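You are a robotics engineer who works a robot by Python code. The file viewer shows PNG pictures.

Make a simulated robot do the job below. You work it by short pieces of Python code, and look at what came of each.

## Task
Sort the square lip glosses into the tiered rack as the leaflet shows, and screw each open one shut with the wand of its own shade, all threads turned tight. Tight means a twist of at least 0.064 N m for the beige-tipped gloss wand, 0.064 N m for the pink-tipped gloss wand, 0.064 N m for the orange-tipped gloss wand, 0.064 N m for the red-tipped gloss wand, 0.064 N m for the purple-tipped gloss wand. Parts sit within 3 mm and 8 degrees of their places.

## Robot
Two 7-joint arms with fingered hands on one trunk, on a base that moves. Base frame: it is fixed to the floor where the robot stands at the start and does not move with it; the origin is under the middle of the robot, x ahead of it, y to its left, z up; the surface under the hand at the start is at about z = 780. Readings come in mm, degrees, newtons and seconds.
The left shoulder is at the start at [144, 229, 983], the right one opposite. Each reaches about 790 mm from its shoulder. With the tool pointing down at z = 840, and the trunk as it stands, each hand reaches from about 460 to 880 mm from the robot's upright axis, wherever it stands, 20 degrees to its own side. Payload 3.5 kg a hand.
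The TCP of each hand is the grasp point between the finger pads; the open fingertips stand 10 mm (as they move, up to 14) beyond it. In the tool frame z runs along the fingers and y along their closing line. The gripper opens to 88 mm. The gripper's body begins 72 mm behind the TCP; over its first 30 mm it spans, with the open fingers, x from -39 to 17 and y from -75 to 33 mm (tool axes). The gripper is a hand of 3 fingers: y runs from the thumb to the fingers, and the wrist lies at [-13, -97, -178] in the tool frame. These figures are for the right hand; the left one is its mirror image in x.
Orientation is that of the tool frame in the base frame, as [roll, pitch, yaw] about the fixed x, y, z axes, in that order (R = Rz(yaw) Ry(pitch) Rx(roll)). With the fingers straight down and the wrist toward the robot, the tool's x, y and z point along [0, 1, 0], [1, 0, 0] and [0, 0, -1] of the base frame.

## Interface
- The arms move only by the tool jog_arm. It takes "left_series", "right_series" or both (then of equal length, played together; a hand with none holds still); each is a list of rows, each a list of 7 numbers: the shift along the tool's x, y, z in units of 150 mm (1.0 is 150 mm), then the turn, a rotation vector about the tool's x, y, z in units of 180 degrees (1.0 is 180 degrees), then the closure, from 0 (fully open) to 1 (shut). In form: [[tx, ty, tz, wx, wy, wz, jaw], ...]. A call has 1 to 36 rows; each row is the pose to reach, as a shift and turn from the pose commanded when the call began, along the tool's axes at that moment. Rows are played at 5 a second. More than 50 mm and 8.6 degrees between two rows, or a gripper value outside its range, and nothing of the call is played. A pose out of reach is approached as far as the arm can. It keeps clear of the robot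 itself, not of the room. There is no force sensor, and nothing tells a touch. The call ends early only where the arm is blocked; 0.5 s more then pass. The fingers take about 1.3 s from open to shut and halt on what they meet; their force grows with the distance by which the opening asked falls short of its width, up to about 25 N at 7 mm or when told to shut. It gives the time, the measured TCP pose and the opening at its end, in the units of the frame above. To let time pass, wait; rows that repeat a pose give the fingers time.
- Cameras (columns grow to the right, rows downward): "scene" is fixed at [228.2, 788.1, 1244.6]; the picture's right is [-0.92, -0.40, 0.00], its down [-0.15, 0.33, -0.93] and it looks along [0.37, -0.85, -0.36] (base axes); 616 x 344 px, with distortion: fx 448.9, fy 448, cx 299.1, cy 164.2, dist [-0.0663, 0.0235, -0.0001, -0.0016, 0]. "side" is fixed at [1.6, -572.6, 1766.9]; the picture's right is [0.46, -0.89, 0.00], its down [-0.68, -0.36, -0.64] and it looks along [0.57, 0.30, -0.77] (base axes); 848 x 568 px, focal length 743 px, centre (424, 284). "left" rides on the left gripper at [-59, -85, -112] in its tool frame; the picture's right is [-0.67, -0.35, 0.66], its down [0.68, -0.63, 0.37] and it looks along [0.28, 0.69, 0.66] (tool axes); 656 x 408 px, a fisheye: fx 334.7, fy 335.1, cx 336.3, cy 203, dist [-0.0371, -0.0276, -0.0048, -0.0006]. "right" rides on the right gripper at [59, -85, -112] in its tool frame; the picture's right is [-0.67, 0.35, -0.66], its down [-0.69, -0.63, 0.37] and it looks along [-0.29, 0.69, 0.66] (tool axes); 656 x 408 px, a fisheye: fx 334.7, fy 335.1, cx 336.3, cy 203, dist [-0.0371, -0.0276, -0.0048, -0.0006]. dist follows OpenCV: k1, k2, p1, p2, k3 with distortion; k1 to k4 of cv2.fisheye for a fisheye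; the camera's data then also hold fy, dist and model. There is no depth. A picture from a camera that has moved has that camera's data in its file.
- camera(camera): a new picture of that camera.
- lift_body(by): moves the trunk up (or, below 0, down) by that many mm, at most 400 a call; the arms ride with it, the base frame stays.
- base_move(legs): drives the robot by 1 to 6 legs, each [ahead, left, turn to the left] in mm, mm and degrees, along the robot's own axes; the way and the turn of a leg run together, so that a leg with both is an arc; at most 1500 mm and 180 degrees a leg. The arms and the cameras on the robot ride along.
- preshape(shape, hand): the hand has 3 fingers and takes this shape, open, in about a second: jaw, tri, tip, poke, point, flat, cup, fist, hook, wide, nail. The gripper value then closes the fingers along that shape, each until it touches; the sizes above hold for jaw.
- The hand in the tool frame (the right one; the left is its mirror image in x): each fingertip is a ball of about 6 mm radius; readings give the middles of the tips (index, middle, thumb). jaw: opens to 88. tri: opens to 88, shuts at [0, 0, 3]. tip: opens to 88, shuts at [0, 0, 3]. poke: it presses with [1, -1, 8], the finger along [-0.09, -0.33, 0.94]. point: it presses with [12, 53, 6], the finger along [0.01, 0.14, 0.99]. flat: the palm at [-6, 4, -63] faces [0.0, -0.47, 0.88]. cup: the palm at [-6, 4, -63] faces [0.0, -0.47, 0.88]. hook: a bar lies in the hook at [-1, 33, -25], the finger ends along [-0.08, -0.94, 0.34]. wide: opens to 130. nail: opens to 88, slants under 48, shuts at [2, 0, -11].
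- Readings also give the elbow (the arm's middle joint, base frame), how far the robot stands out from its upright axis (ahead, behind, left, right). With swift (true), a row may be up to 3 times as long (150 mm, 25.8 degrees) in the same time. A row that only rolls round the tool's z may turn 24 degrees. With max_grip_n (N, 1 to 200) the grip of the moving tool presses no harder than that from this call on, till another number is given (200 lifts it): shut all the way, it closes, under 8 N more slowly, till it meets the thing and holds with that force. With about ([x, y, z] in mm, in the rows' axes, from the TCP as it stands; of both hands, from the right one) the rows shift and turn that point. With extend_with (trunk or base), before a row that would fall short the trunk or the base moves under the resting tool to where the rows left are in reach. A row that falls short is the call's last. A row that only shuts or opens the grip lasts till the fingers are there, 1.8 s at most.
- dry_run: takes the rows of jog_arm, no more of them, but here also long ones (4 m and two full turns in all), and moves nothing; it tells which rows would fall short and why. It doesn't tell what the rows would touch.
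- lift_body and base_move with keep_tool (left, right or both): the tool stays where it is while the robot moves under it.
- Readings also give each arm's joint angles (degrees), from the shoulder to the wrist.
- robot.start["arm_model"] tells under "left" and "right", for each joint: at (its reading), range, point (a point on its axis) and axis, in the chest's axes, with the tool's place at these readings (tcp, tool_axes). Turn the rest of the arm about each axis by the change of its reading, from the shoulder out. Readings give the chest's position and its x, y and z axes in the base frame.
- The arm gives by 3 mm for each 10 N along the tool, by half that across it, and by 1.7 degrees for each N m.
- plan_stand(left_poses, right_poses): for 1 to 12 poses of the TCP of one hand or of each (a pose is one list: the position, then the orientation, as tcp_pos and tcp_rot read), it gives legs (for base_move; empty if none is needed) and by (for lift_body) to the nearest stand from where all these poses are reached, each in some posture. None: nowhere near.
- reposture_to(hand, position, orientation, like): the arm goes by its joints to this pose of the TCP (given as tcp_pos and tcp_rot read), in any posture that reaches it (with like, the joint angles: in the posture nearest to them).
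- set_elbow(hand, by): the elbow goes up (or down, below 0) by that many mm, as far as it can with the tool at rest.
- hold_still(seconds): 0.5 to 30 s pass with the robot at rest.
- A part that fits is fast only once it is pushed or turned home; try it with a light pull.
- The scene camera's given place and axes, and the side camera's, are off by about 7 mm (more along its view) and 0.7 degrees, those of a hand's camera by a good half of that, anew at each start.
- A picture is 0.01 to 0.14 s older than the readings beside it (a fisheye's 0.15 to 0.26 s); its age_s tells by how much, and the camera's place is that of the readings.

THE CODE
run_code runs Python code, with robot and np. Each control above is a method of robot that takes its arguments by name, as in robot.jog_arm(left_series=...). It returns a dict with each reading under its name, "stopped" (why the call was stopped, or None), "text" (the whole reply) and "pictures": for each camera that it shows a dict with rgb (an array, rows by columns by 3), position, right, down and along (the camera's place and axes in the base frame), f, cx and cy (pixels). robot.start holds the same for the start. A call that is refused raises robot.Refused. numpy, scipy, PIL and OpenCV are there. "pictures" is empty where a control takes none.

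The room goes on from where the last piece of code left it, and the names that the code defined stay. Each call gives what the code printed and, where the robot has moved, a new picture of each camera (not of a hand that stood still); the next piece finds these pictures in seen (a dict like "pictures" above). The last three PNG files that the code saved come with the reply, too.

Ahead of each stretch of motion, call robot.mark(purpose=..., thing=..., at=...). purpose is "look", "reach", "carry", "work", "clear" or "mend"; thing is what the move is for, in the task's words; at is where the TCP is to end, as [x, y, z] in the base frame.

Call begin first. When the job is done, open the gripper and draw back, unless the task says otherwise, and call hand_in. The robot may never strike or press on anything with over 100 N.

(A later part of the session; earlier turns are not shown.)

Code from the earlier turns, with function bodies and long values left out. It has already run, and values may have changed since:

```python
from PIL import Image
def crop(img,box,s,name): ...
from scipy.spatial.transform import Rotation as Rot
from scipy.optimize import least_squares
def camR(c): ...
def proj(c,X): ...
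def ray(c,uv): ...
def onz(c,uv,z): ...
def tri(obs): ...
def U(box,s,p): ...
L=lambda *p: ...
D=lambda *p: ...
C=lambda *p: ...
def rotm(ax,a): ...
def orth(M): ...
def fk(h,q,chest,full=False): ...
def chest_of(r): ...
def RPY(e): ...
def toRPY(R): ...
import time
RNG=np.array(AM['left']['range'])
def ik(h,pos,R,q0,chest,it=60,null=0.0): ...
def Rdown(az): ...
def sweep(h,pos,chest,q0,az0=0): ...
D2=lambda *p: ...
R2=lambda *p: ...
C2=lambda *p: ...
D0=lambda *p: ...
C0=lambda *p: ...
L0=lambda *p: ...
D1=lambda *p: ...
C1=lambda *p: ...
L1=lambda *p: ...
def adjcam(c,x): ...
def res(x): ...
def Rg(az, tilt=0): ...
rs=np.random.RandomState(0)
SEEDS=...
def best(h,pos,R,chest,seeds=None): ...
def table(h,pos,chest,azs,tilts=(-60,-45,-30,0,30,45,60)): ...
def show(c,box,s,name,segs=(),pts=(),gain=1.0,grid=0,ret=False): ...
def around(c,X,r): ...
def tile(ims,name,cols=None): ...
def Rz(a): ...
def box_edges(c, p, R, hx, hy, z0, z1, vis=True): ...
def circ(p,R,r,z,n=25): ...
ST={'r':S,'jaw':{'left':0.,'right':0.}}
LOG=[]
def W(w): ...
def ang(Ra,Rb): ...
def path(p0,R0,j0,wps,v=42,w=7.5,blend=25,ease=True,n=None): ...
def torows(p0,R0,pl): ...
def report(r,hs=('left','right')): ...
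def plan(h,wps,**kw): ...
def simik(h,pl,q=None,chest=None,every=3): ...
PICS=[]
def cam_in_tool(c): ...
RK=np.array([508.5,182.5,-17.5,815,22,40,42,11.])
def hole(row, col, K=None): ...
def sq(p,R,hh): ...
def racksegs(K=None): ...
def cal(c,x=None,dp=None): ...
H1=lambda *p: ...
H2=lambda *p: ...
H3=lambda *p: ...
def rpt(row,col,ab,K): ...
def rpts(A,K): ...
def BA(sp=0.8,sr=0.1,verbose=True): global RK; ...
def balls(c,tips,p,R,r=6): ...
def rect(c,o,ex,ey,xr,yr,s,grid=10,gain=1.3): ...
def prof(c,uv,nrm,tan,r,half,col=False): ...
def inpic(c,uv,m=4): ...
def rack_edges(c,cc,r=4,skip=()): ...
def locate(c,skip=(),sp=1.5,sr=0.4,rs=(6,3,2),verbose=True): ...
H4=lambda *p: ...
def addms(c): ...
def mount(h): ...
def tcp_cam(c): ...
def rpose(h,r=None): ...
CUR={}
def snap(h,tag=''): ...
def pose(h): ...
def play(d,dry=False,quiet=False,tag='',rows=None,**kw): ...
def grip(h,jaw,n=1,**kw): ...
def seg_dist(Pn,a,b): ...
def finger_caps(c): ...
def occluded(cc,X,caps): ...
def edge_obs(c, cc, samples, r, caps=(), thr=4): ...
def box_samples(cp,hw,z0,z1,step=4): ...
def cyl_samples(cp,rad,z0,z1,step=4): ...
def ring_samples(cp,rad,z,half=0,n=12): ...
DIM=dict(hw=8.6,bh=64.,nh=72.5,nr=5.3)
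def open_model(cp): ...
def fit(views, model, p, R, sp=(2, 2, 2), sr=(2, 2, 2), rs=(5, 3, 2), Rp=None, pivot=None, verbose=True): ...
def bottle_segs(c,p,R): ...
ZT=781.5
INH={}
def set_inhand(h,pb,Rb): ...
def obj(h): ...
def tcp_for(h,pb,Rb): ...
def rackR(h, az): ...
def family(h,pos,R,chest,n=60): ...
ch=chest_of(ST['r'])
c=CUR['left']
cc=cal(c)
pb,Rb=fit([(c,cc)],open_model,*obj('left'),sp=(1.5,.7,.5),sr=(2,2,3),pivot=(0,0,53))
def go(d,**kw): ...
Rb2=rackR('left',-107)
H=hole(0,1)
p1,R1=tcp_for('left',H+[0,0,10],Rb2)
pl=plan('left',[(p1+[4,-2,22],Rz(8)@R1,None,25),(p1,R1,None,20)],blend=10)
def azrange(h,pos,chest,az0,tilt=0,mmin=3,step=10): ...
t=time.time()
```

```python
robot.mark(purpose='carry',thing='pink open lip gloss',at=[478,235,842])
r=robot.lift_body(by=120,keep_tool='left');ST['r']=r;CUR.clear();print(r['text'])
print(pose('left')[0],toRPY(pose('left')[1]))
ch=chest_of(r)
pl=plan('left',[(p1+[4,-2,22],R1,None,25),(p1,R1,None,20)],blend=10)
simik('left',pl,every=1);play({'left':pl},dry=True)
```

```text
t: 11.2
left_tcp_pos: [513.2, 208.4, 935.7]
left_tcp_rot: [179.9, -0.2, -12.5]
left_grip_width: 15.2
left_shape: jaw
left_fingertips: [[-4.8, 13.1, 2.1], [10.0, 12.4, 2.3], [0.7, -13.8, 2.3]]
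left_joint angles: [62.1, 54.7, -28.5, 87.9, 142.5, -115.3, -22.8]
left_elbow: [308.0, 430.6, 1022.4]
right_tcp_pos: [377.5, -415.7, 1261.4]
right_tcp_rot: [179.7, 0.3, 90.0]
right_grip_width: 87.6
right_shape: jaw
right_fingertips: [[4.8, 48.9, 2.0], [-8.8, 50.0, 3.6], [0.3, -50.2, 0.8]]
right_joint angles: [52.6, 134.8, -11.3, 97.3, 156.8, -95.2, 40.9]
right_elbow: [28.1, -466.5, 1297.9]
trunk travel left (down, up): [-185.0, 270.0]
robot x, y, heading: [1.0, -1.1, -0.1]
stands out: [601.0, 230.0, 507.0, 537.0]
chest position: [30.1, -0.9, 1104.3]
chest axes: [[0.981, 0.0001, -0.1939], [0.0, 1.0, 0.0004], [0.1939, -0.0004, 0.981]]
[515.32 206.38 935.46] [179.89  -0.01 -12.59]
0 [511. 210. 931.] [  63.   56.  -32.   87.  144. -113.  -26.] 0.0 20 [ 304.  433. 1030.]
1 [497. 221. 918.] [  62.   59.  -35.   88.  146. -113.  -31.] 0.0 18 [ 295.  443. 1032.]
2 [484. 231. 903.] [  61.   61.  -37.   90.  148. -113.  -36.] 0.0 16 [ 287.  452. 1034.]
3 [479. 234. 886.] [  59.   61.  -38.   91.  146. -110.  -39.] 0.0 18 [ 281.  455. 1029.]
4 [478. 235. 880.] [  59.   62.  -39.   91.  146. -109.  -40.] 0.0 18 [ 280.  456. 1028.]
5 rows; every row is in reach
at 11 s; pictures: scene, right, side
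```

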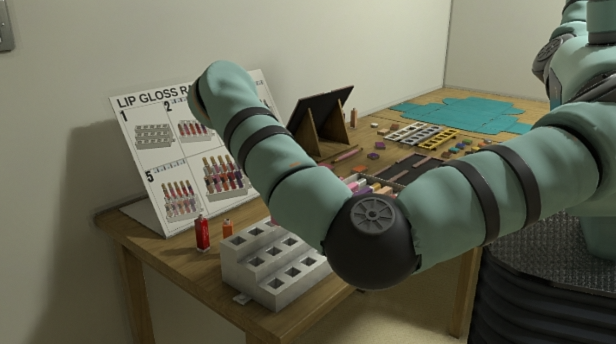

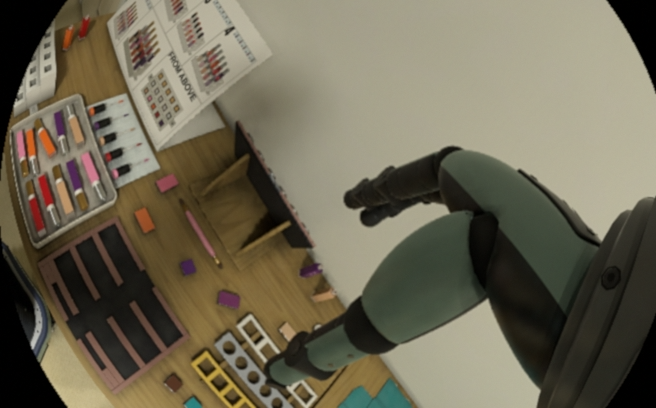

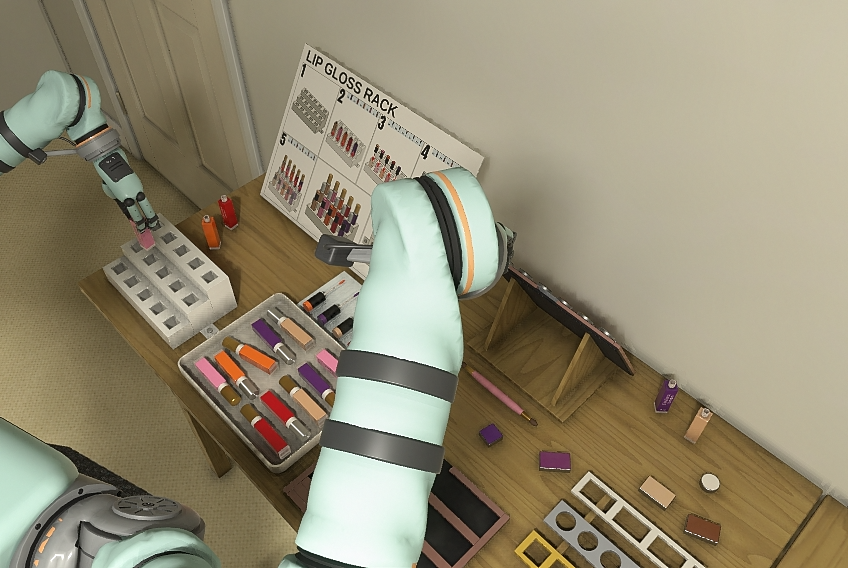

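```python
def check(h,H,model,segs,name='a.png',skip=(),sp=(.7,.5,.5),sr=(1,1,1),pivot=None,rad=110,s=4,extra=()):
    c=CUR[h];cc=locate(c,skip=skip)
    p,R=pose(h);pb,Rb=obj(h)
    # the camera's correction carries the hand and the held thing with it
    dp=c['dp'];Q=Rot.from_rotvec(np.radians(dp[3:])).as_matrix();c0=cal(c,dp=np.zeros(6))
    pv=Rb.T@(p+R@[0,0,3]-pb) if pivot is None else pivot
    pb,Rb=fit([(c,c0)],model,pb,Rb,sp=sp,sr=sr,pivot=pv,Rp=R);set_inhand(h,pb,Rb)
    pw=cc['position']+Q@(pb-c0['position']);Rw=Q@Rb
    print('in rack axes: offset',Rz(RK[2]).T@(pw-H),'lean',np.degrees(Rz(RK[2]).T@Rw[:,2])[:2],'turn',round((toRPY(Rw)[2]-RK[2]+45)%90-45,1))
    show(cc,around(cc,pw+Rw[:,2]*20,rad),s,name,segs(cc,pw,Rw)+racksegs()+list(extra),gain=1.4)
    return pw-pb,Q
r=go({'left':pl},tag='pink over f2')
dw,Q=check('left',H,open_model,bottle_segs,skip=[(0,1)])
sc=cal(snap('scene'));sd=cal(snap('side'));pb,Rb=obj('left')
tile([show(k,around(k,H+[0,0,30],45),8,'',bottle_segs(k,pb,Rb)+racksegs(),ret=True,gain=1.3) for k in(sc,sd)],'b.png')
```

```text
5 rows; every row is in reach
left [477.06 234.15 879.84] [-179.56    1.1   -22.7 ] miss [-0.95 -0.53 -0.61] [-0.    0.2  -0.22] w 15.2 rows 5 
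   q [53.2, 56.7, -28.2, 91.8, 144.8, -118.9, -32.4] elb [275.3, 446.4, 997.5] t 12.7 stopped None
locate pink over f2 n 19 in 18 rms px 0.15 dp [-1.67  2.44  1.19 -0.19  0.06 -0.1 ]
fit n 46 in 39 med px 0.29 x [ 1.02 -0.52 -0.02  1.61 -0.2   0.72] sd [0.28 0.4  0.47 0.56 0.4  0.65]
in hand [ 3.72 -1.81 55.77] axis [ -1.26   1.88 -99.97] xaxis [99.73 -7.23 -1.39]
in rack axes: offset [-2.38  2.17 10.91] lean [ 0.24 -1.34] turn -1.1
at 13 s; pictures: scene, left, side, a.png, b.png
```

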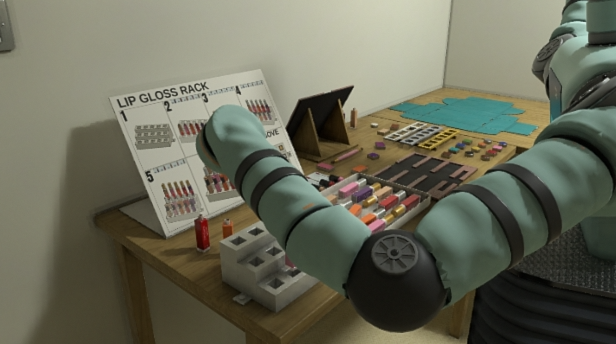

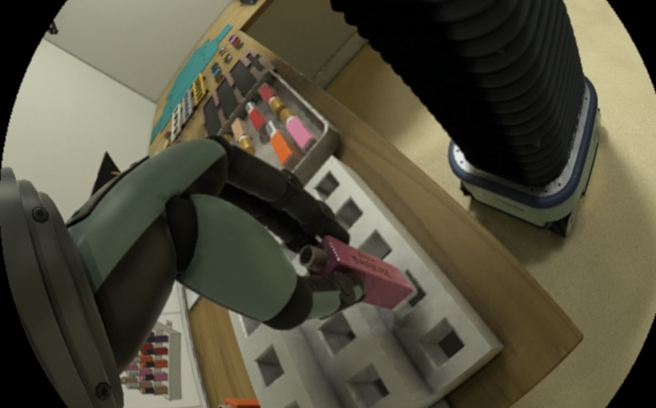

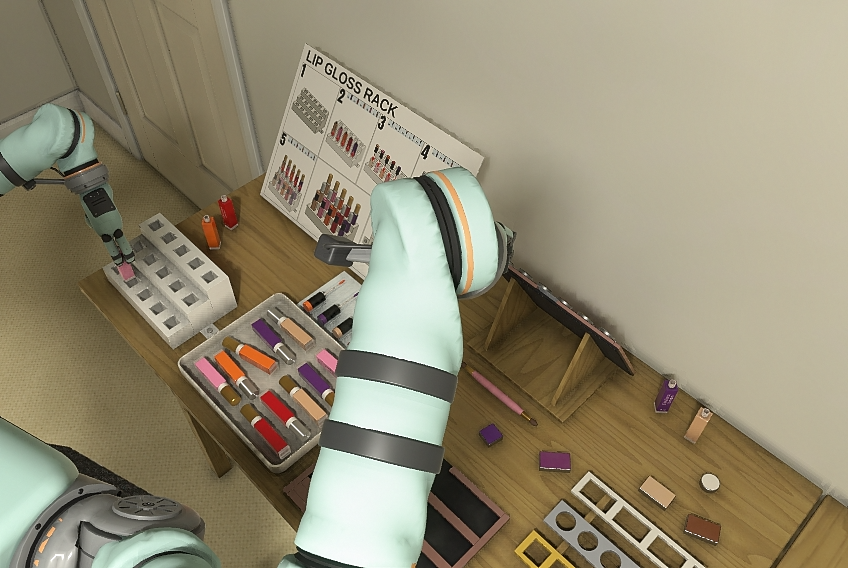

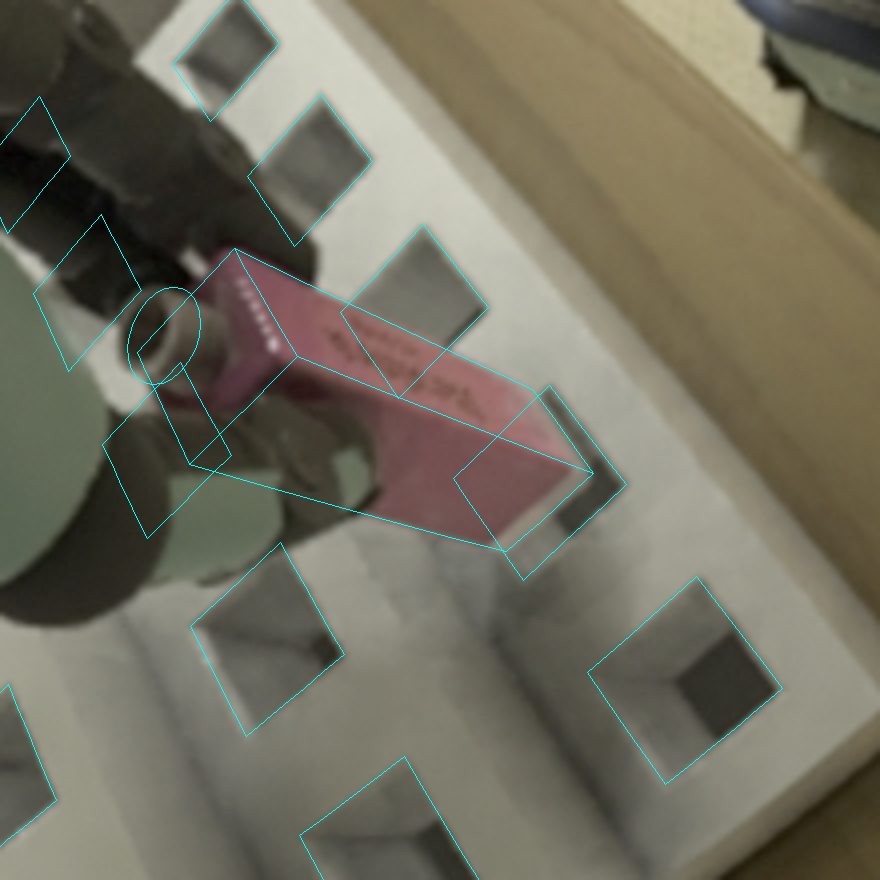

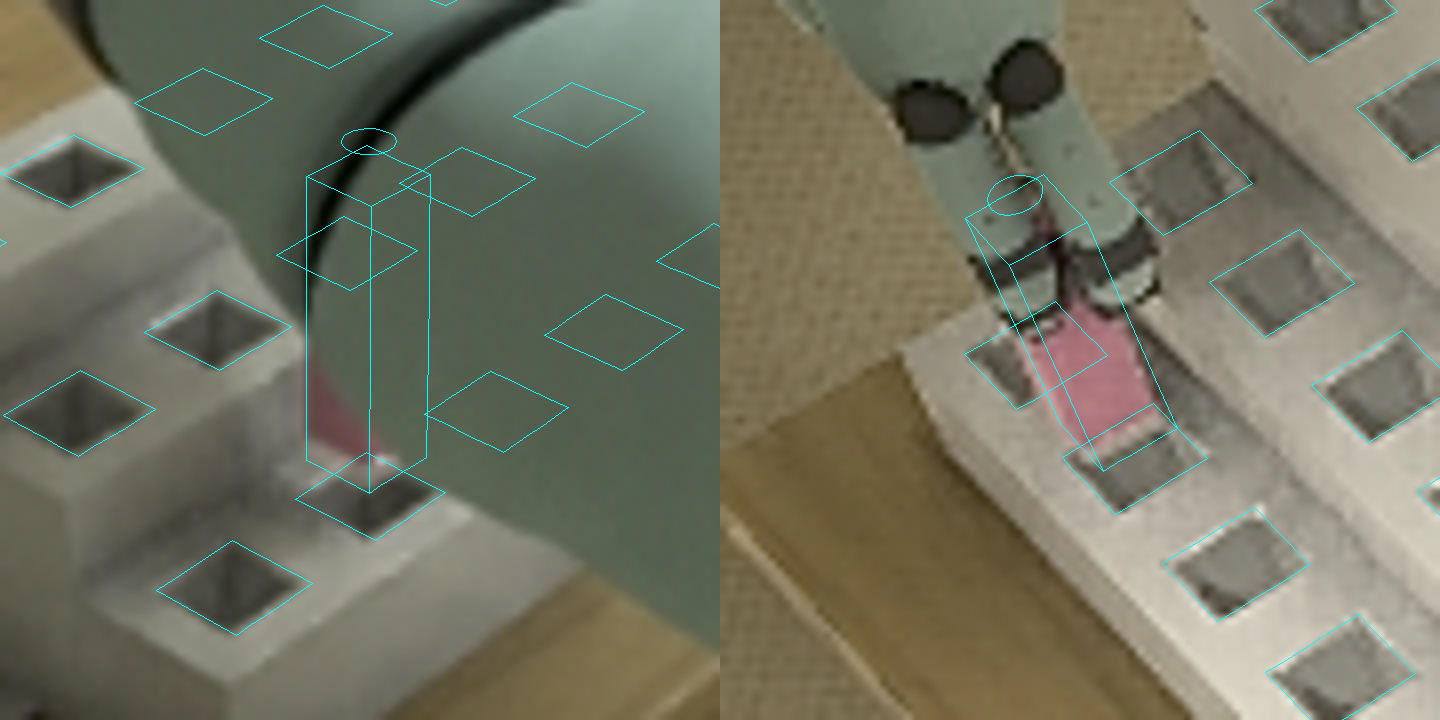

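```python
def tcp_cam(c):
    t,M=mount(c['name']);R=orth(camR(c)).T@M;p=c['position']-R@t;dp=c.get('dp',np.zeros(6));Q=Rot.from_rotvec(np.radians(dp[3:])).as_matrix()
    return c['position']+dp[:3]+Q@(p-c['position']),Q@R
def fixed(n): 
    c=snap(n);return c,cal(c)
def check(h,H,model,segs,name='a.png',skip=(),sp=(.7,.5,.5),sr=(1,1,1),rad=110,s=4,extra=(),use=(),loc=True,up=20):
    c=CUR[h];cc=locate(c,skip=skip) if loc else cal(c)
    p,R=pose(h);pb,Rb=obj(h);pv=Rb.T@(p+R@[0,0,3]-pb)
    F={n:fixed(n) for n in('scene','side')}
    pb,Rb=fit([(c,cc)]+[F[n] for n in use],model,pb,Rb,sp=sp,sr=sr,pivot=pv,Rp=R);set_inhand(h,pb,Rb)
    print('in rack axes: offset',Rz(RK[2]).T@(pb-H),'lean',np.degrees(Rz(RK[2]).T@Rb[:,2])[:2],'turn',round((toRPY(Rb)[2]-RK[2]+45)%90-45,1))
    a=show(cc,around(cc,pb+Rb[:,2]*up,rad),s,name,segs(cc,pb,Rb)+racksegs()+list(extra),gain=1.4,ret=True)
    b=[show(k,around(k,pb+Rb[:,2]*up*1.3,31),7,'',segs(k,pb,Rb)+list(extra),ret=True,gain=1.3) for _,k in F.values()]
    o=Image.new('RGB',(a.width+434,max(a.height,868)));o.paste(a,(0,0));o.paste(b[0],(a.width,0));o.paste(b[1],(a.width,434));o.save(name)
check('left',H,open_model,bottle_segs,skip=[(0,1)],sp=(.5,.5,.7))
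for c in PICS: print(c['tag'],c.get('dp'),'tcp reading minus best',c['tcp'][0]-tcp_cam(c)[0],np.degrees(Rot.from_matrix(c['tcp'][1]@tcp_cam(c)[1].T).as_rotvec()))
```

```text
locate pink over f2 n 19 in 18 rms px 0.15 dp [-1.67  2.44  1.19 -0.19  0.06 -0.1 ]
fit n 45 in 44 med px 0.26 x [ 0.14  0.12 -0.44  0.57 -0.44  0.29] sd [0.24 0.37 0.52 0.51 0.33 0.63]
in hand [ 3.47 -2.2  55.34] axis [ -0.51   2.87 -99.96] xaxis [99.77 -6.72 -0.7 ]
in rack axes: offset [-2.59  2.56 11.34] lean [ 0.61 -1.95] turn -1.3
hover pink [-0.14 -0.06  0.04 -0.    0.01 -0.02] tcp reading minus best [-0.08  1.63  1.37] [-0.14 -0.07 -0.01]
at pink [ 0.26 -0.09  0.07 -0.   -0.    0.05] tcp reading minus best [0.   0.64 0.12] [ 0.11  0.09 -0.07]
pink held [-0.17 -0.11 -0.63 -0.09 -0.15 -0.02] tcp reading minus best [0.31 0.85 0.59] [ 0.23  0.24 -0.02]
pink over f2 [-0.85  0.22 -0.41 -0.35 -0.03  0.09] tcp reading minus best [ 0.23 -0.16 -1.93] [0.29 0.14 0.05]
pink over f2 [-1.67  2.44  1.19 -0.19  0.06 -0.1 ] tcp reading minus best [ 0.99  0.92 -1.24] [ 0.12 -0.14 -0.01]
at 13 s; pictures: a.png
```

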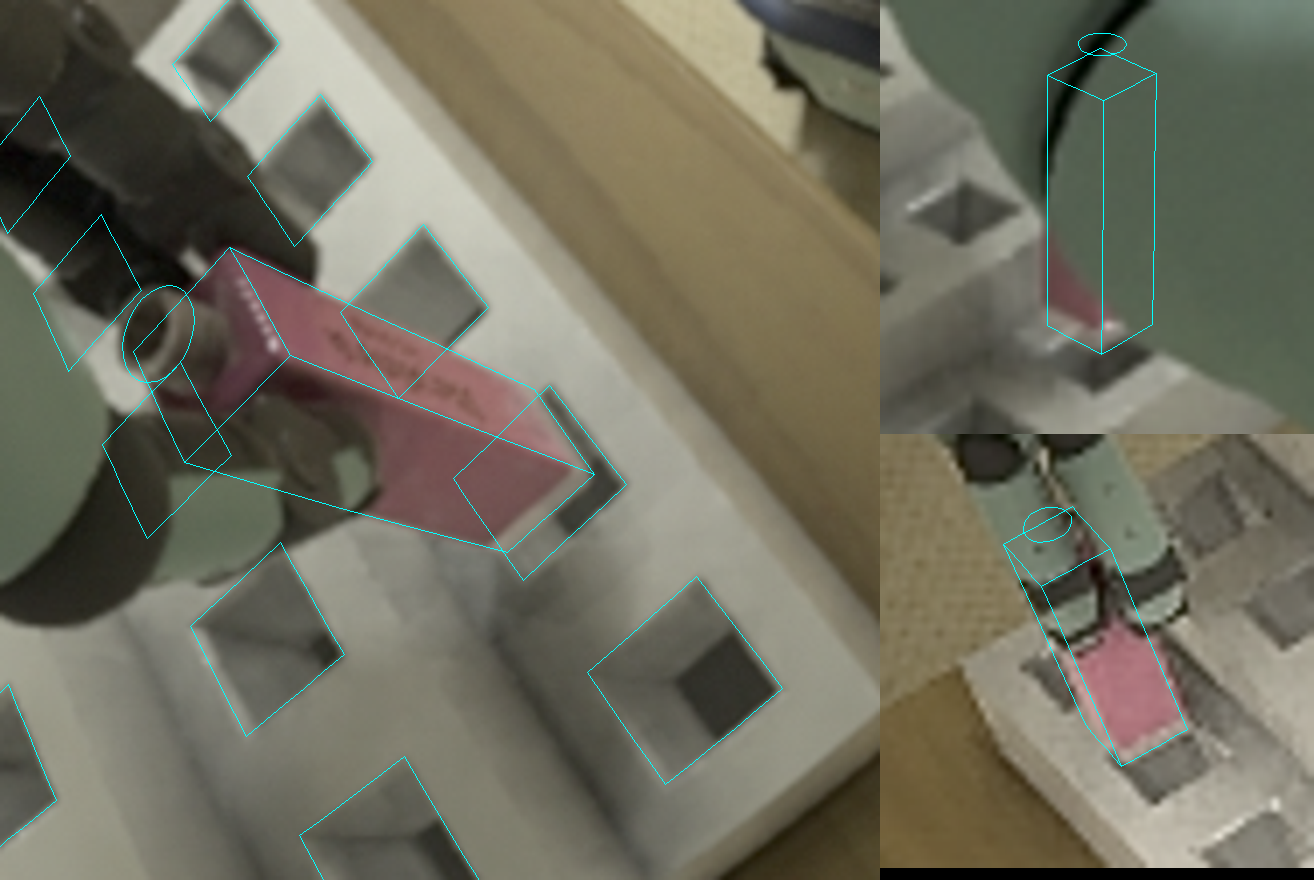

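```python
def setaxis(h,bottom,axis,xax):
    z=np.array(axis,float);z/=np.linalg.norm(z);x=np.array(xax,float);x-=z*(x@z);x/=np.linalg.norm(x);INH[h]=(np.array(bottom,float),np.c_[x,np.cross(z,x),z])
def blendpose(c,pred=None,dist=0):
    # first guess of the camera's correction: mean of camera, TCP reading and the commanded pose
    c['dp']=np.zeros(6);p,R=tcp_cam(c);Ls=[(p,R,1.,1.),(*c['tcp'],1.,1.)]
    if pred is not None: Ls.append((*pred,1/(0.25+(dist/250)**2),1/(0.5+(dist/250)**2)))
    pm=sum(w*a for a,b,w,_ in Ls)/sum(l[2] for l in Ls);rv=sum(w*Rot.from_matrix(b@R.T).as_rotvec() for a,b,_,w in Ls)/sum(l[3] for l in Ls)
    Q=Rot.from_rotvec(rv).as_matrix();c['dp']=np.r_[pm-c['position']-Q@(p-c['position']),np.degrees(rv)];c['dp0']=c['dp'].copy()
def locate(c,skip=(),sp=1.0,sr=0.25,rs=(6,3,2),verbose=True):
    d0=c.get('dp0',np.zeros(6));dp=d0.copy()
    for r in rs:
        E=rack_edges(c,cal(c,dp=dp),r,skip)
        if len(E)<5: print('few edges',len(E));dp=d0.copy();break
        uv=np.array([e[1] for e in E]);n=np.array([e[2] for e in E]);X=rpts([e[3] for e in E],RK)
        def f(x):
            e=((proj(cal(c,dp=x),X)-uv)*n).sum(1)/0.5
            return np.r_[np.sign(e)*np.sqrt(np.log1p(e*e)),(x-d0)[:3]/sp,(x-d0)[3:]/sr]
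        o=least_squares(f,dp);dp=o.x
    else:
        e=((proj(cal(c,dp=dp),X)-uv)*n).sum(1);ok=np.abs(e)<1.2;c['E']=[e_ for e_,k in zip(E,ok) if k]
        if verbose: print('locate n',len(E),'in',ok.sum(),'rms px',round(np.sqrt((e[ok]**2).mean()),2),'shift from first guess',dp-d0)
    c['dp']=dp;return cal(c)
def pose(h):
    if h not in CUR: blendpose(snap(h))
    return tcp_cam(CUR[h])
def play(d,dry=False,quiet=False,tag='',**kw):
    n=max(len(v) for v in d.values());a={};P0={}
    for h,pl in d.items():
        P0[h]=pose(h);pl=pl+[pl[-1]]*(n-len(pl));a[h+'_series']=torows(*P0[h],pl)
    if dry:
        r=robot.dry_run(**a)
        if 'every row is in reach' not in r['text']: print(n,'rows;',r['text'])
        return r
    r=robot.jog_arm(**a,**kw);ST['r']=r;LOG.append((d,r));short='out of reach' in r['text'] or r['stopped']
    for h in d:
        ST['jaw'][h]=d[h][-1][2];c=snap(h,tag);PICS.append(c);addms(c);tp,tR,_=d[h][-1]
        blendpose(c);e=pose(h)[0]-tp
        if not short and np.linalg.norm(e)<4.5: blendpose(c,(tp,tR),np.linalg.norm(tp-P0[h][0])+3*ang(tR,P0[h][1]))
        if not quiet:
            p,R=pose(h);print(h,p,toRPY(R),'read-cmd',e,'w',r[h+'_grip_width'],'rows',n,'\n   q',r[h+'_joint angles'],'elb',r[h+'_elbow'],'t',r['t'])
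    if short: print('SHORT/STOPPED',r['text'])
    return r
def insert_rows(h,H,Rb,zs,jaw=None):
    return [(*tcp_for(h,H+[0,0,z],Rb),ST['jaw'][h] if jaw is None else jaw) for z in zs]
setaxis('left',[3.6,-1.7,55.8],[-.7,1.2,-100],[99.8,-6.5,0])
Rb2=rackR('left',-107)
r=go({'left':insert_rows('left',H,Rb2,[7,3,-2,-8,-16,-23,-27.5])},tag='pink in')
check('left',H,open_model,bottle_segs,skip=[(0,1)],up=45)
```

```text
left [477.45 234.04 843.02] [179.49   0.4  -21.3 ] read-cmd [ 2.34 -1.17  0.18] w 13.4 rows 7 
   q [48.4, 52.5, -25.5, 89.9, 138.4, -117.3, -35.8] elb [267.7, 438.3, 972.6] t 14.3
locate n 15 in 15 rms px 0.35 shift from first guess [-0.5   0.63  2.21 -0.17 -0.16 -0.15]
fit n 22 in 20 med px 0.42 x [-0.22  0.4  -0.18 -0.46  0.03 -0.29] sd [0.28 0.42 0.45 0.82 0.6  0.75]
in hand [ 3.39 -0.89 55.63] axis [  -0.74    0.4  -100.  ] xaxis [99.75 -7.   -0.77]
in rack axes: offset [  0.37  -0.81 -24.67] lean [-0.21  0.4 ] turn 0.2
at 14 s; pictures: scene, left, side, a.png
```

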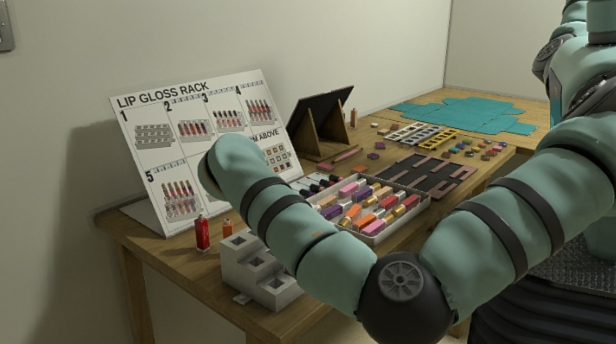

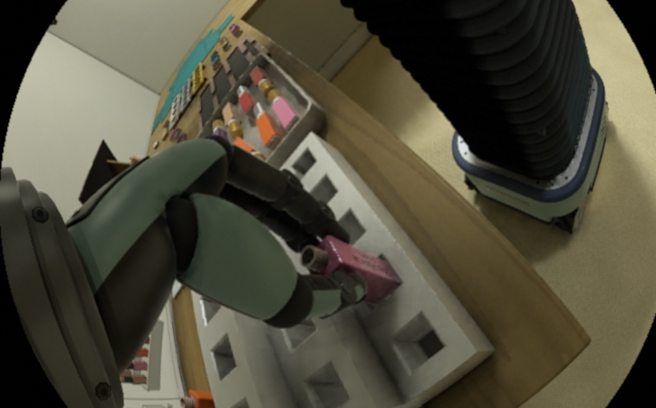

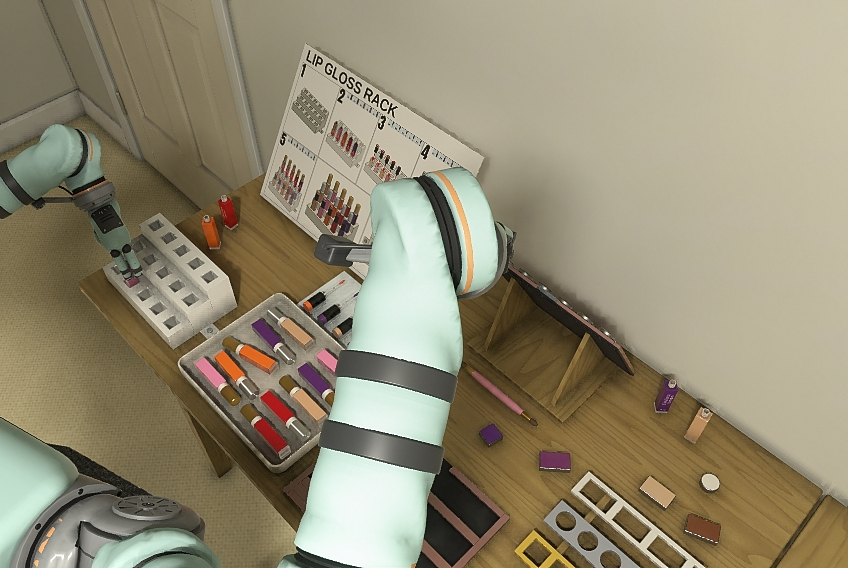

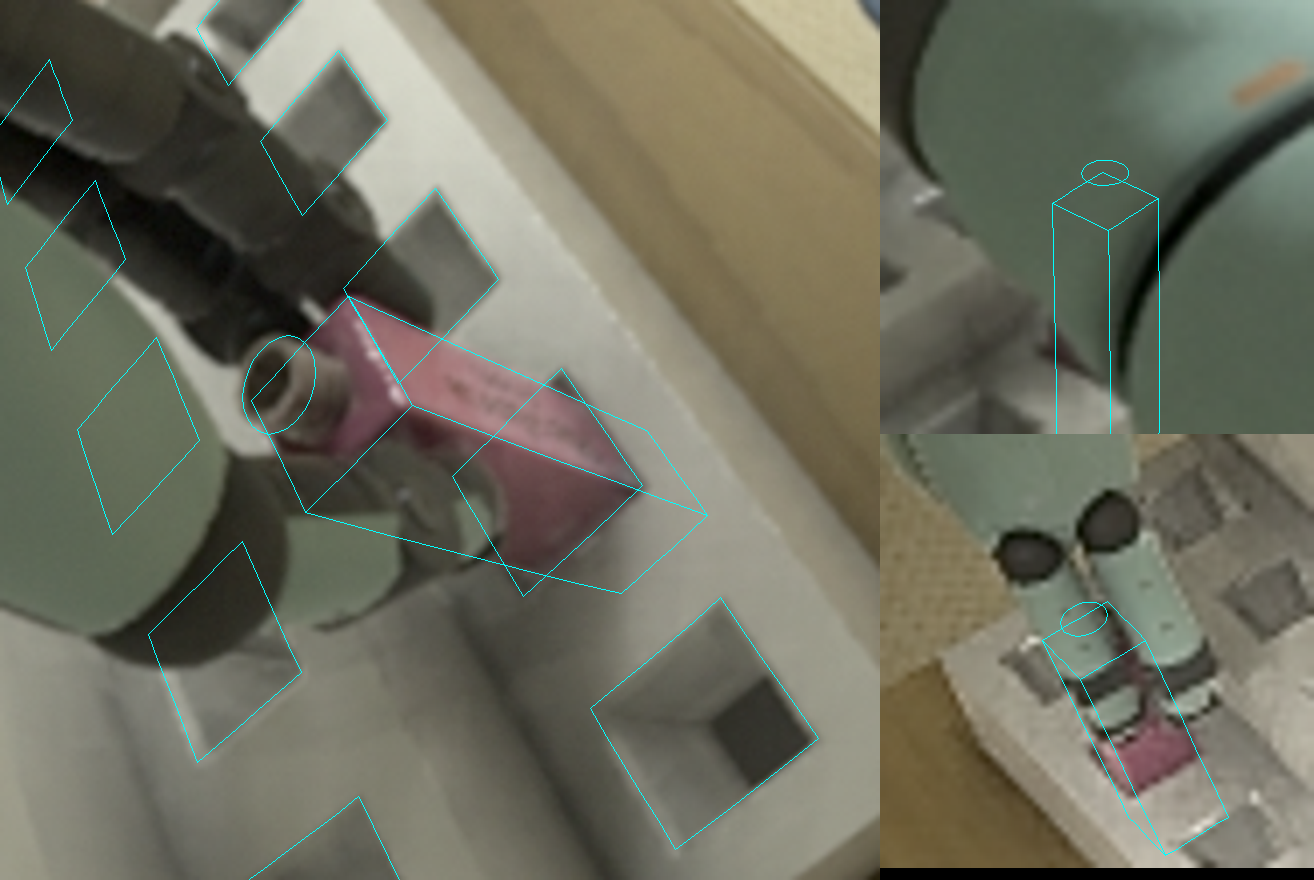

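```python
GOFF={'left':np.array([2.3,-0.7,0]),'right':np.array([-2.3,-0.7,0])}
def go(d,**kw):
    r=play(d,dry=True)
    if 'every row is in reach' not in r['text']: raise RuntimeError('not in reach')
    return play(d,**kw)
def release(h,w=28,**kw):
    p,R=pose(h);return play({h:[(p,R,W(w))]},**kw)
B=np.array([630.9,187.2,ZT]);Rk=Rg(-61);tg=B+[0,0,56.5]-Rk@GOFF['left']
p0,R0=pose('left')
pl=path(p0,R0,W(28),[(p0+[0,0,48],R0,W(30),25),(tg+[0,0,50],Rk,W(36)),(tg,Rk,W(32),22)],blend=22)
r=play({'left':pl},dry=True);print(r['text'][:60])
robot.mark(purpose='clear',thing='pink open lip gloss',at=list(p0+[0,0,48]))
release('left',28,tag='pink released');c=CUR['left'];cc=locate(c,skip=[(0,1)])
pp,RR=fit([(c,cc)],lambda cp:box_samples(cp,DIM['hw'],35,DIM['bh'])+ring_samples(cp,DIM['nr'],DIM['nh'],-1),H-[0,0,27],Rz(RK[2]),sp=(.4,.4,3),sr=(.5,.5,2));print(pp-H)
show(cc,(280,190,480,390),4,'a.png',bottle_segs(cc,pp,RR)+racksegs(),gain=1.4)
p0,R0=pose('left')
pl=path(p0,R0,W(28),[(p0+[0,0,48],R0,W(30),25),(tg+[0,0,50],Rk,W(36)),(tg,Rk,W(32),22)],blend=22)
robot.mark(purpose='reach',thing='orange open lip gloss',at=list(tg))
go({'left':pl},tag='at orange');c=CUR['left'];cc=locate(c)
pb,Rb=fit([(c,cc)],open_model,B,Rz(29),sp=(1.5,1.5,.3),sr=(.05,.05,1));print(pb,toRPY(Rb));set_inhand('left',pb,Rb)
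show(cc,(280,170,480,370),4,'b.png',bottle_segs(cc,pb,Rb),gain=1.4)
```

```text
every row is in reach
left fingertips at the last pose, as n
left [477.63 233.9  844.74] [179.54   0.29 -21.36] read-cmd [ 1.92 -1.13 -2.56] w 24.9 rows 1 
   q [48.4, 52.6, -25.5, 90.0, 138.4, -117.3, -35.8] elb [266.2, 438.2, 971.7] t 15.4
locate n 15 in 14 rms px 0.21 shift from first guess [-0.7   0.76 -1.21  0.21  0.1   0.14]
fit n 25 in 20 med px 0.32 x [-0.16 -0.   -0.36  0.04 -0.21  0.78] sd [0.3  0.39 0.75 0.48 0.31 0.92]
[ -0.16  -0.   -27.36]
left [630.42 183.87 839.26] [179.66   0.02  28.98] read-cmd [ 1.52 -2.04  1.61] w 30.8 rows 13 
   q [60.0, 39.7, -27.3, 69.9, 100.7, -85.6, -13.4] elb [320.4, 371.2, 974.3] t 18.5
locate n 33 in 28 rms px 0.47 shift from first guess [ 0.35 -1.19  0.3  -0.01 -0.04  0.1 ]
fit n 43 in 38 med px 0.22 x [ 0.46  0.23  0.01  0.   -0.    0.29] sd [0.34 0.2  0.3  0.05 0.05 0.6 ]
[631.36 187.43 781.51] [ 0.   -0.   29.29]
in hand [ 2.6  -4.19 58.1 ] axis [   0.02    0.64 -100.  ] xaxis [100.    -0.37   0.01]
at 18 s; pictures: scene, left, side, a.png, b.png
```

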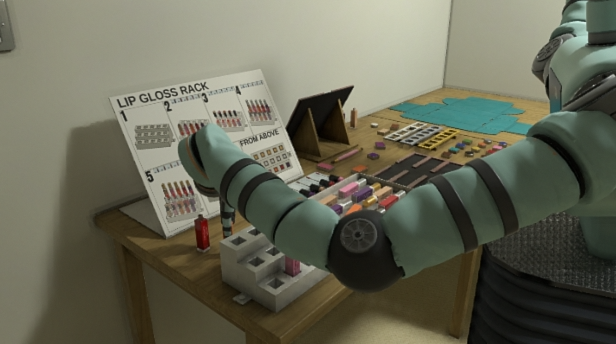

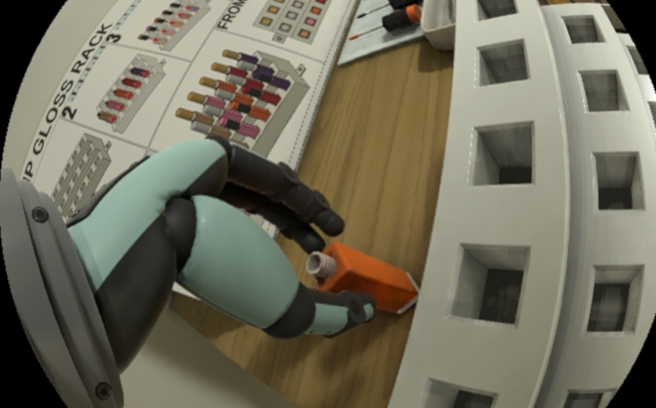

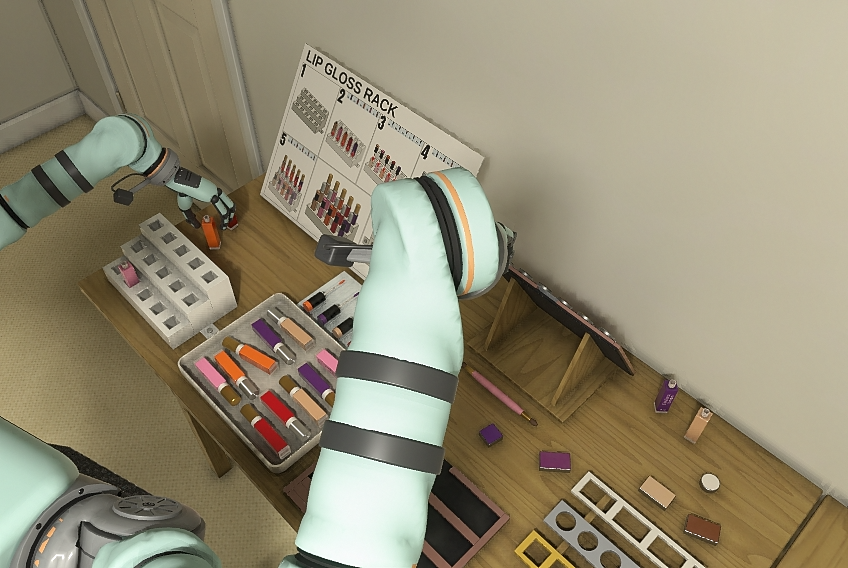

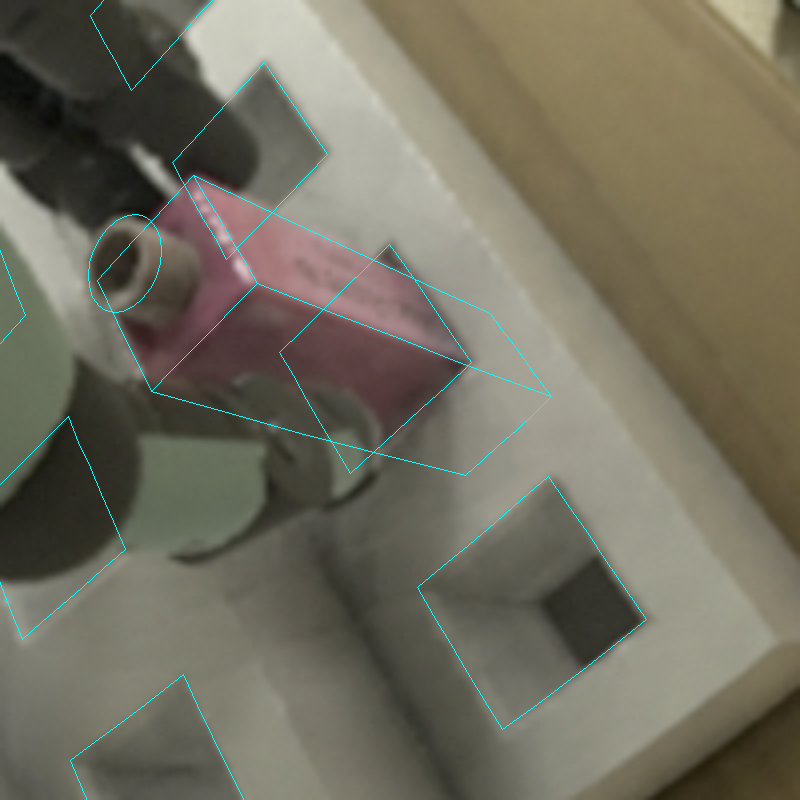

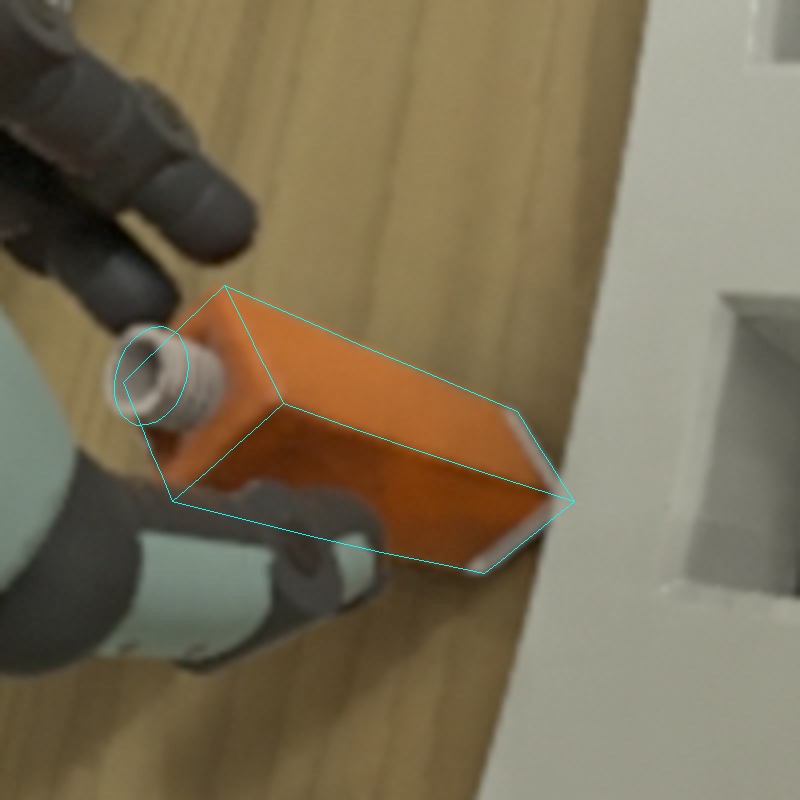

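```python
def center_and_grip(h,tg,Rk,f=12,tag='',tol=0.8):
    p,R=pose(h);rows=[]
    if np.linalg.norm(tg-p)>tol or ang(R,Rk)>1.2: rows=[(tg,Rk,ST['jaw'][h]),(tg,Rk,1.)]
    else: rows=[(p,R,1.)]
    r=play({h:rows},max_grip_n=f,tag=tag);print('   tips',r[h+'_fingertips'])
B=np.array([631.1,187.4,ZT]);Rk=Rg(-60.8);tg=B+[0,0,56.5]-Rk@GOFF['left']
center_and_grip('left',tg,Rk,tag='orange held')
c=CUR['left'];cc=locate(c)
pb,Rb=fit([(c,cc)],open_model,B,Rz(29.3),sp=(1,1,.3),sr=(.4,.4,1.5));print(pb,toRPY(Rb));set_inhand('left',pb,Rb)
show(cc,(280,170,480,370),4,'b.png',bottle_segs(cc,pb,Rb),gain=1.4)
```

```text
left [629.21 186.16 837.74] [-179.99   -0.     29.09] read-cmd [-0.66  1.46 -0.78] w 11.1 rows 2 
   q [59.8, 40.0, -27.5, 70.1, 100.7, -85.9, -13.2] elb [321.2, 371.0, 974.3] t 20.0
   tips [[-5.3, 10.3, 3.8], [9.2, 11.5, 2.4], [0.3, -15.4, 2.4]]
locate n 30 in 28 rms px 0.44 shift from first guess [ 0.16 -0.35 -0.38  0.2  -0.01 -0.01]
fit n 35 in 24 med px 0.64 x [ 1.05  1.65  0.06  0.1   0.06 -1.65] sd [0.51 0.33 0.29 0.34 0.34 0.97]
[632.15 189.05 781.56] [ 0.11  0.   27.65]
in hand [ 3.71 -0.99 55.67] axis [   0.19   -0.11 -100.  ] xaxis [99.97  2.5   0.19]
at 20 s; pictures: scene, left, side, b.png
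```

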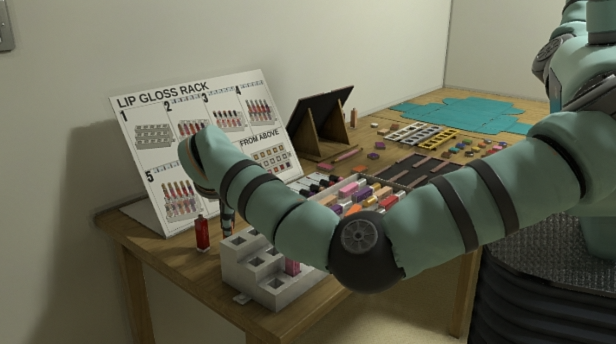

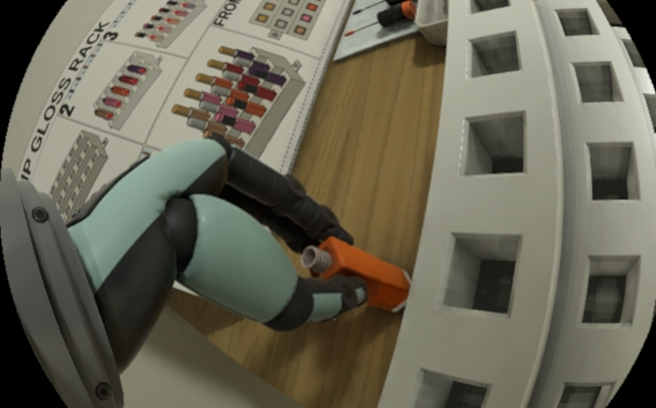

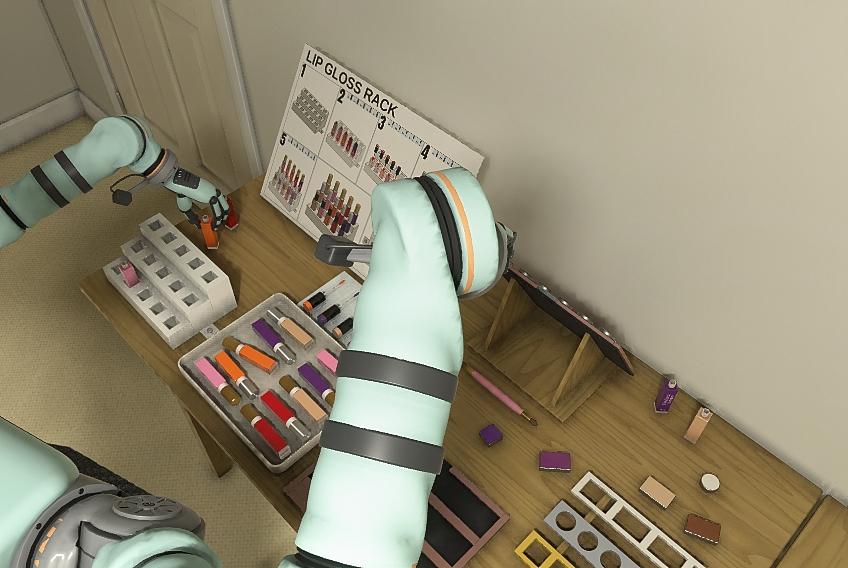

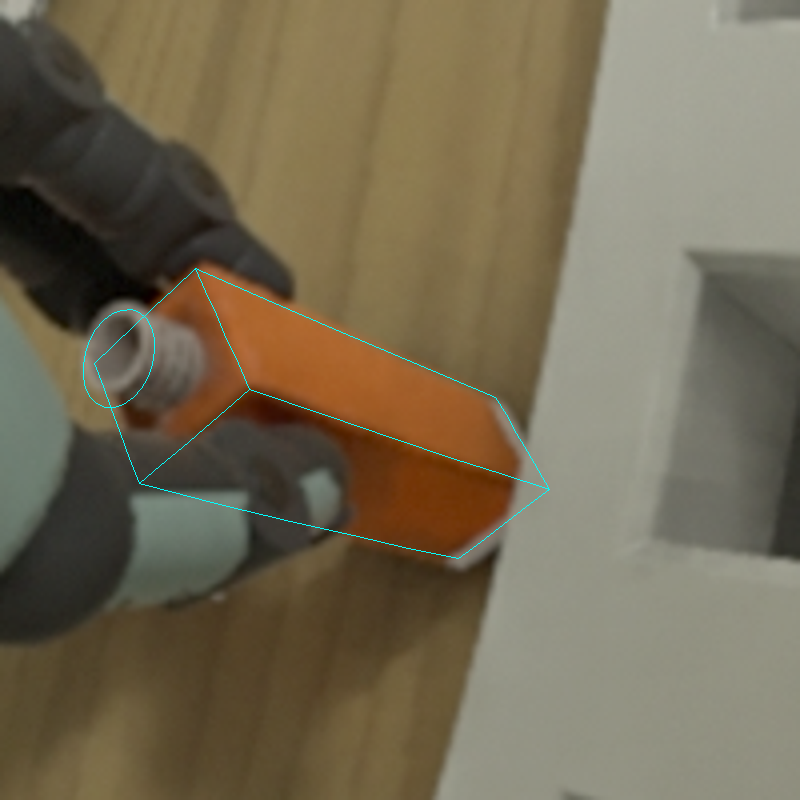

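```python
def fitm(views,model,p,R,sp,sr,Rp=None,pivot=None,n=10,rs_=(4,2.5,1.5)):
    Rp_=np.eye(3) if Rp is None else Rp;pv=p if pivot is None else p+R@np.array(pivot,float);sp=np.array(sp,float);sr=np.array(sr,float);res=[]
    for i in range(n):
        x=np.zeros(6) if i==0 else rs.randn(6)*np.r_[sp,sr]*0.8
        Q=Rot.from_rotvec(Rp_@np.radians(x[3:])).as_matrix();p1,R1=pv+Q@(p-pv)+Rp_@x[:3],Q@R
        try: pp,RR=fit2(views,model,p,R,x,sp,sr,rs_,Rp_,pv)
        except Exception as e: continue
        res.append((fit2.cost,pp,RR,fit2.info))
    res.sort(key=lambda a:a[0]);print('fit',res[0][3],'costs',[round(a[0],1) for a in res[:4]]);return res[0][1],res[0][2]
def fit2(views,model,p,R,x,sp,sr,rs_,Rp,pv):
    def T(x):
        Q=Rot.from_rotvec(Rp@np.radians(x[3:])).as_matrix();return pv+Q@(p-pv)+Rp@x[:3],Q@R
    for r in rs_:
        pp,RR=T(x);D_=[];tot=0
        for c,cc in views:
            hand=c['name'] in('left','right');sm=model(RR.T@(cc['position']-pp));caps=finger_caps(c) if hand else ()
            ob=edge_obs(c,cc,[(pp+RR@a,RR@t) for a,t in sm],r if hand else min(r,2),caps,thr=3);tot+=len(sm)
            if ob: D_.append((cc,np.array([sm[k][0] for k,_,_ in ob]),np.array([b for _,b,_ in ob]),np.array([n for _,_,n in ob])))
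        def ee(x):
            pp,RR=T(x);return np.concatenate([((proj(cc,pp+Xl@RR.T)-uv)*n).sum(1) for cc,Xl,uv,n in D_])
        def f(x):
            e=ee(x)/0.6;return np.r_[np.sign(e)*np.sqrt(np.log1p(e*e))*0.7,x[:3]/sp,x[3:]/sr]
        o=least_squares(f,x,max_nfev=15);x=o.x
    e=ee(x);fit2.cost=0.5*(np.minimum(np.log1p((e/.6)**2),2).sum()+2*(tot-len(e)))+((x/np.r_[sp,sr])**2).sum()
    fit2.info=f'n {len(e)}/{tot} in {(abs(e)<.8).sum()} x {x} sd {np.sqrt(np.diag(np.linalg.inv(o.jac.T@o.jac)))}'
    return T(x)
def open_model(cp): return box_samples(cp,DIM['hw'],0,DIM['bh'],step=5)+ring_samples(cp,DIM['nr'],DIM['nh'],-1,n=16)+cyl_samples(cp,DIM['nr'],DIM['bh']+3,DIM['nh']-1,2)
p,R=pose('left')
pb,Rb=fitm([(c,cc)],open_model,*obj('left'),sp=(1.5,1.5,.5),sr=(3,2,2),Rp=R,pivot=(0,0,53));print(pb,toRPY(Rb));set_inhand('left',pb,Rb)
show(cc,(280,170,480,370),4,'b.png',bottle_segs(cc,pb,Rb),gain=1.4)
def check(h,H,model,segs,name='a.png',skip=(),sp=(.8,.6,.6),sr=(1.5,1.5,1.5),rad=110,s=4,extra=(),use=(),loc=True,up=20,n=8):
    c=CUR[h];cc=locate(c,skip=skip) if loc else cal(c)
    p,R=pose(h);pb,Rb=obj(h);pv=Rb.T@(p+R@[0,0,3]-pb)
    F={k:fixed(k) for k in('scene','side')}
    if n: pb,Rb=fitm([(c,cc)]+[F[k] for k in use],model,pb,Rb,sp,sr,Rp=R,pivot=pv,n=n);set_inhand(h,pb,Rb)
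    print('in rack axes: offset',Rz(RK[2]).T@(pb-H),'lean',np.degrees(Rz(RK[2]).T@Rb[:,2])[:2],'turn',round((toRPY(Rb)[2]-RK[2]+45)%90-45,1))
    a=show(cc,around(cc,pb+Rb[:,2]*up,rad),s,name,segs(cc,pb,Rb)+racksegs()+list(extra),gain=1.4,ret=True)
    b=[show(k,around(k,pb+Rb[:,2]*up*1.3,31),7,'',segs(k,pb,Rb)+list(extra),ret=True,gain=1.3) for _,k in F.values()]
    o=Image.new('RGB',(a.width+434,max(a.height,868)));o.paste(a,(0,0));o.paste(b[0],(a.width,0));o.paste(b[1],(a.width,434));o.save(name)
Rb2=rackR('left',-107);H=hole(0,2);FULL=[(0,1)]
p1,R1=tcp_for('left',H+[0,0,10],Rb2);p0,R0=pose('left')
pl=plan('left',[(p0+[0,0,100],R0,None,30),([p1[0]+5,p1[1],p0[2]+100],R1,None),(p1,R1,None,25)],blend=22)
robot.mark(purpose='carry',thing='orange open lip gloss',at=list(p1-[0,0,37]))
go({'left':pl},tag='orange over f3')
check('left',H,open_model,bottle_segs,skip=FULL+[(0,2)])
```

```text
fit n 29/70 in 26 x [-0.69  0.09 -0.11  2.38  0.2   0.43] sd [0.37 0.57 0.47 0.68 0.47 0.81] costs [np.float64(47.2), np.float64(47.3), np.float64(47.5), np.float64(47.5)]
[630.69 190.66 781.72] [ 2.5  -0.13 27.21]
in hand [ 3.21 -3.11 55.51] axis [ -0.18   4.04 -99.92] xaxis [99.95  3.26 -0.04]
left [465.29 196.76 879.74] [177.62   0.11 -15.65] read-cmd [ 0.8   0.77 -0.6 ] w 11.1 rows 14 
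   q [48.8, 52.9, -23.8, 98.7, 137.1, -111.6, -25.4] elb [267.7, 441.9, 972.9] t 23.4
locate n 12 in 10 rms px 0.18 shift from first guess [-0.14  0.01  0.19 -0.02  0.02 -0.02]
fit n 33/70 in 32 x [-0.33 -0.    0.26 -0.05  0.79 -1.53] sd [0.26 0.41 0.47 0.52 0.32 0.74] costs [np.float64(44.1), np.float64(44.2), np.float64(44.4), np.float64(44.5)]
in hand [ 3.52 -3.16 55.73] axis [ -1.44   3.98 -99.91] xaxis [99.99  0.59 -1.42]
in rack axes: offset [0.51 0.64 9.53] lean [-0.71  0.1 ] turn 1.6
at 23 s; pictures: scene, left, side, b.png, a.png
```

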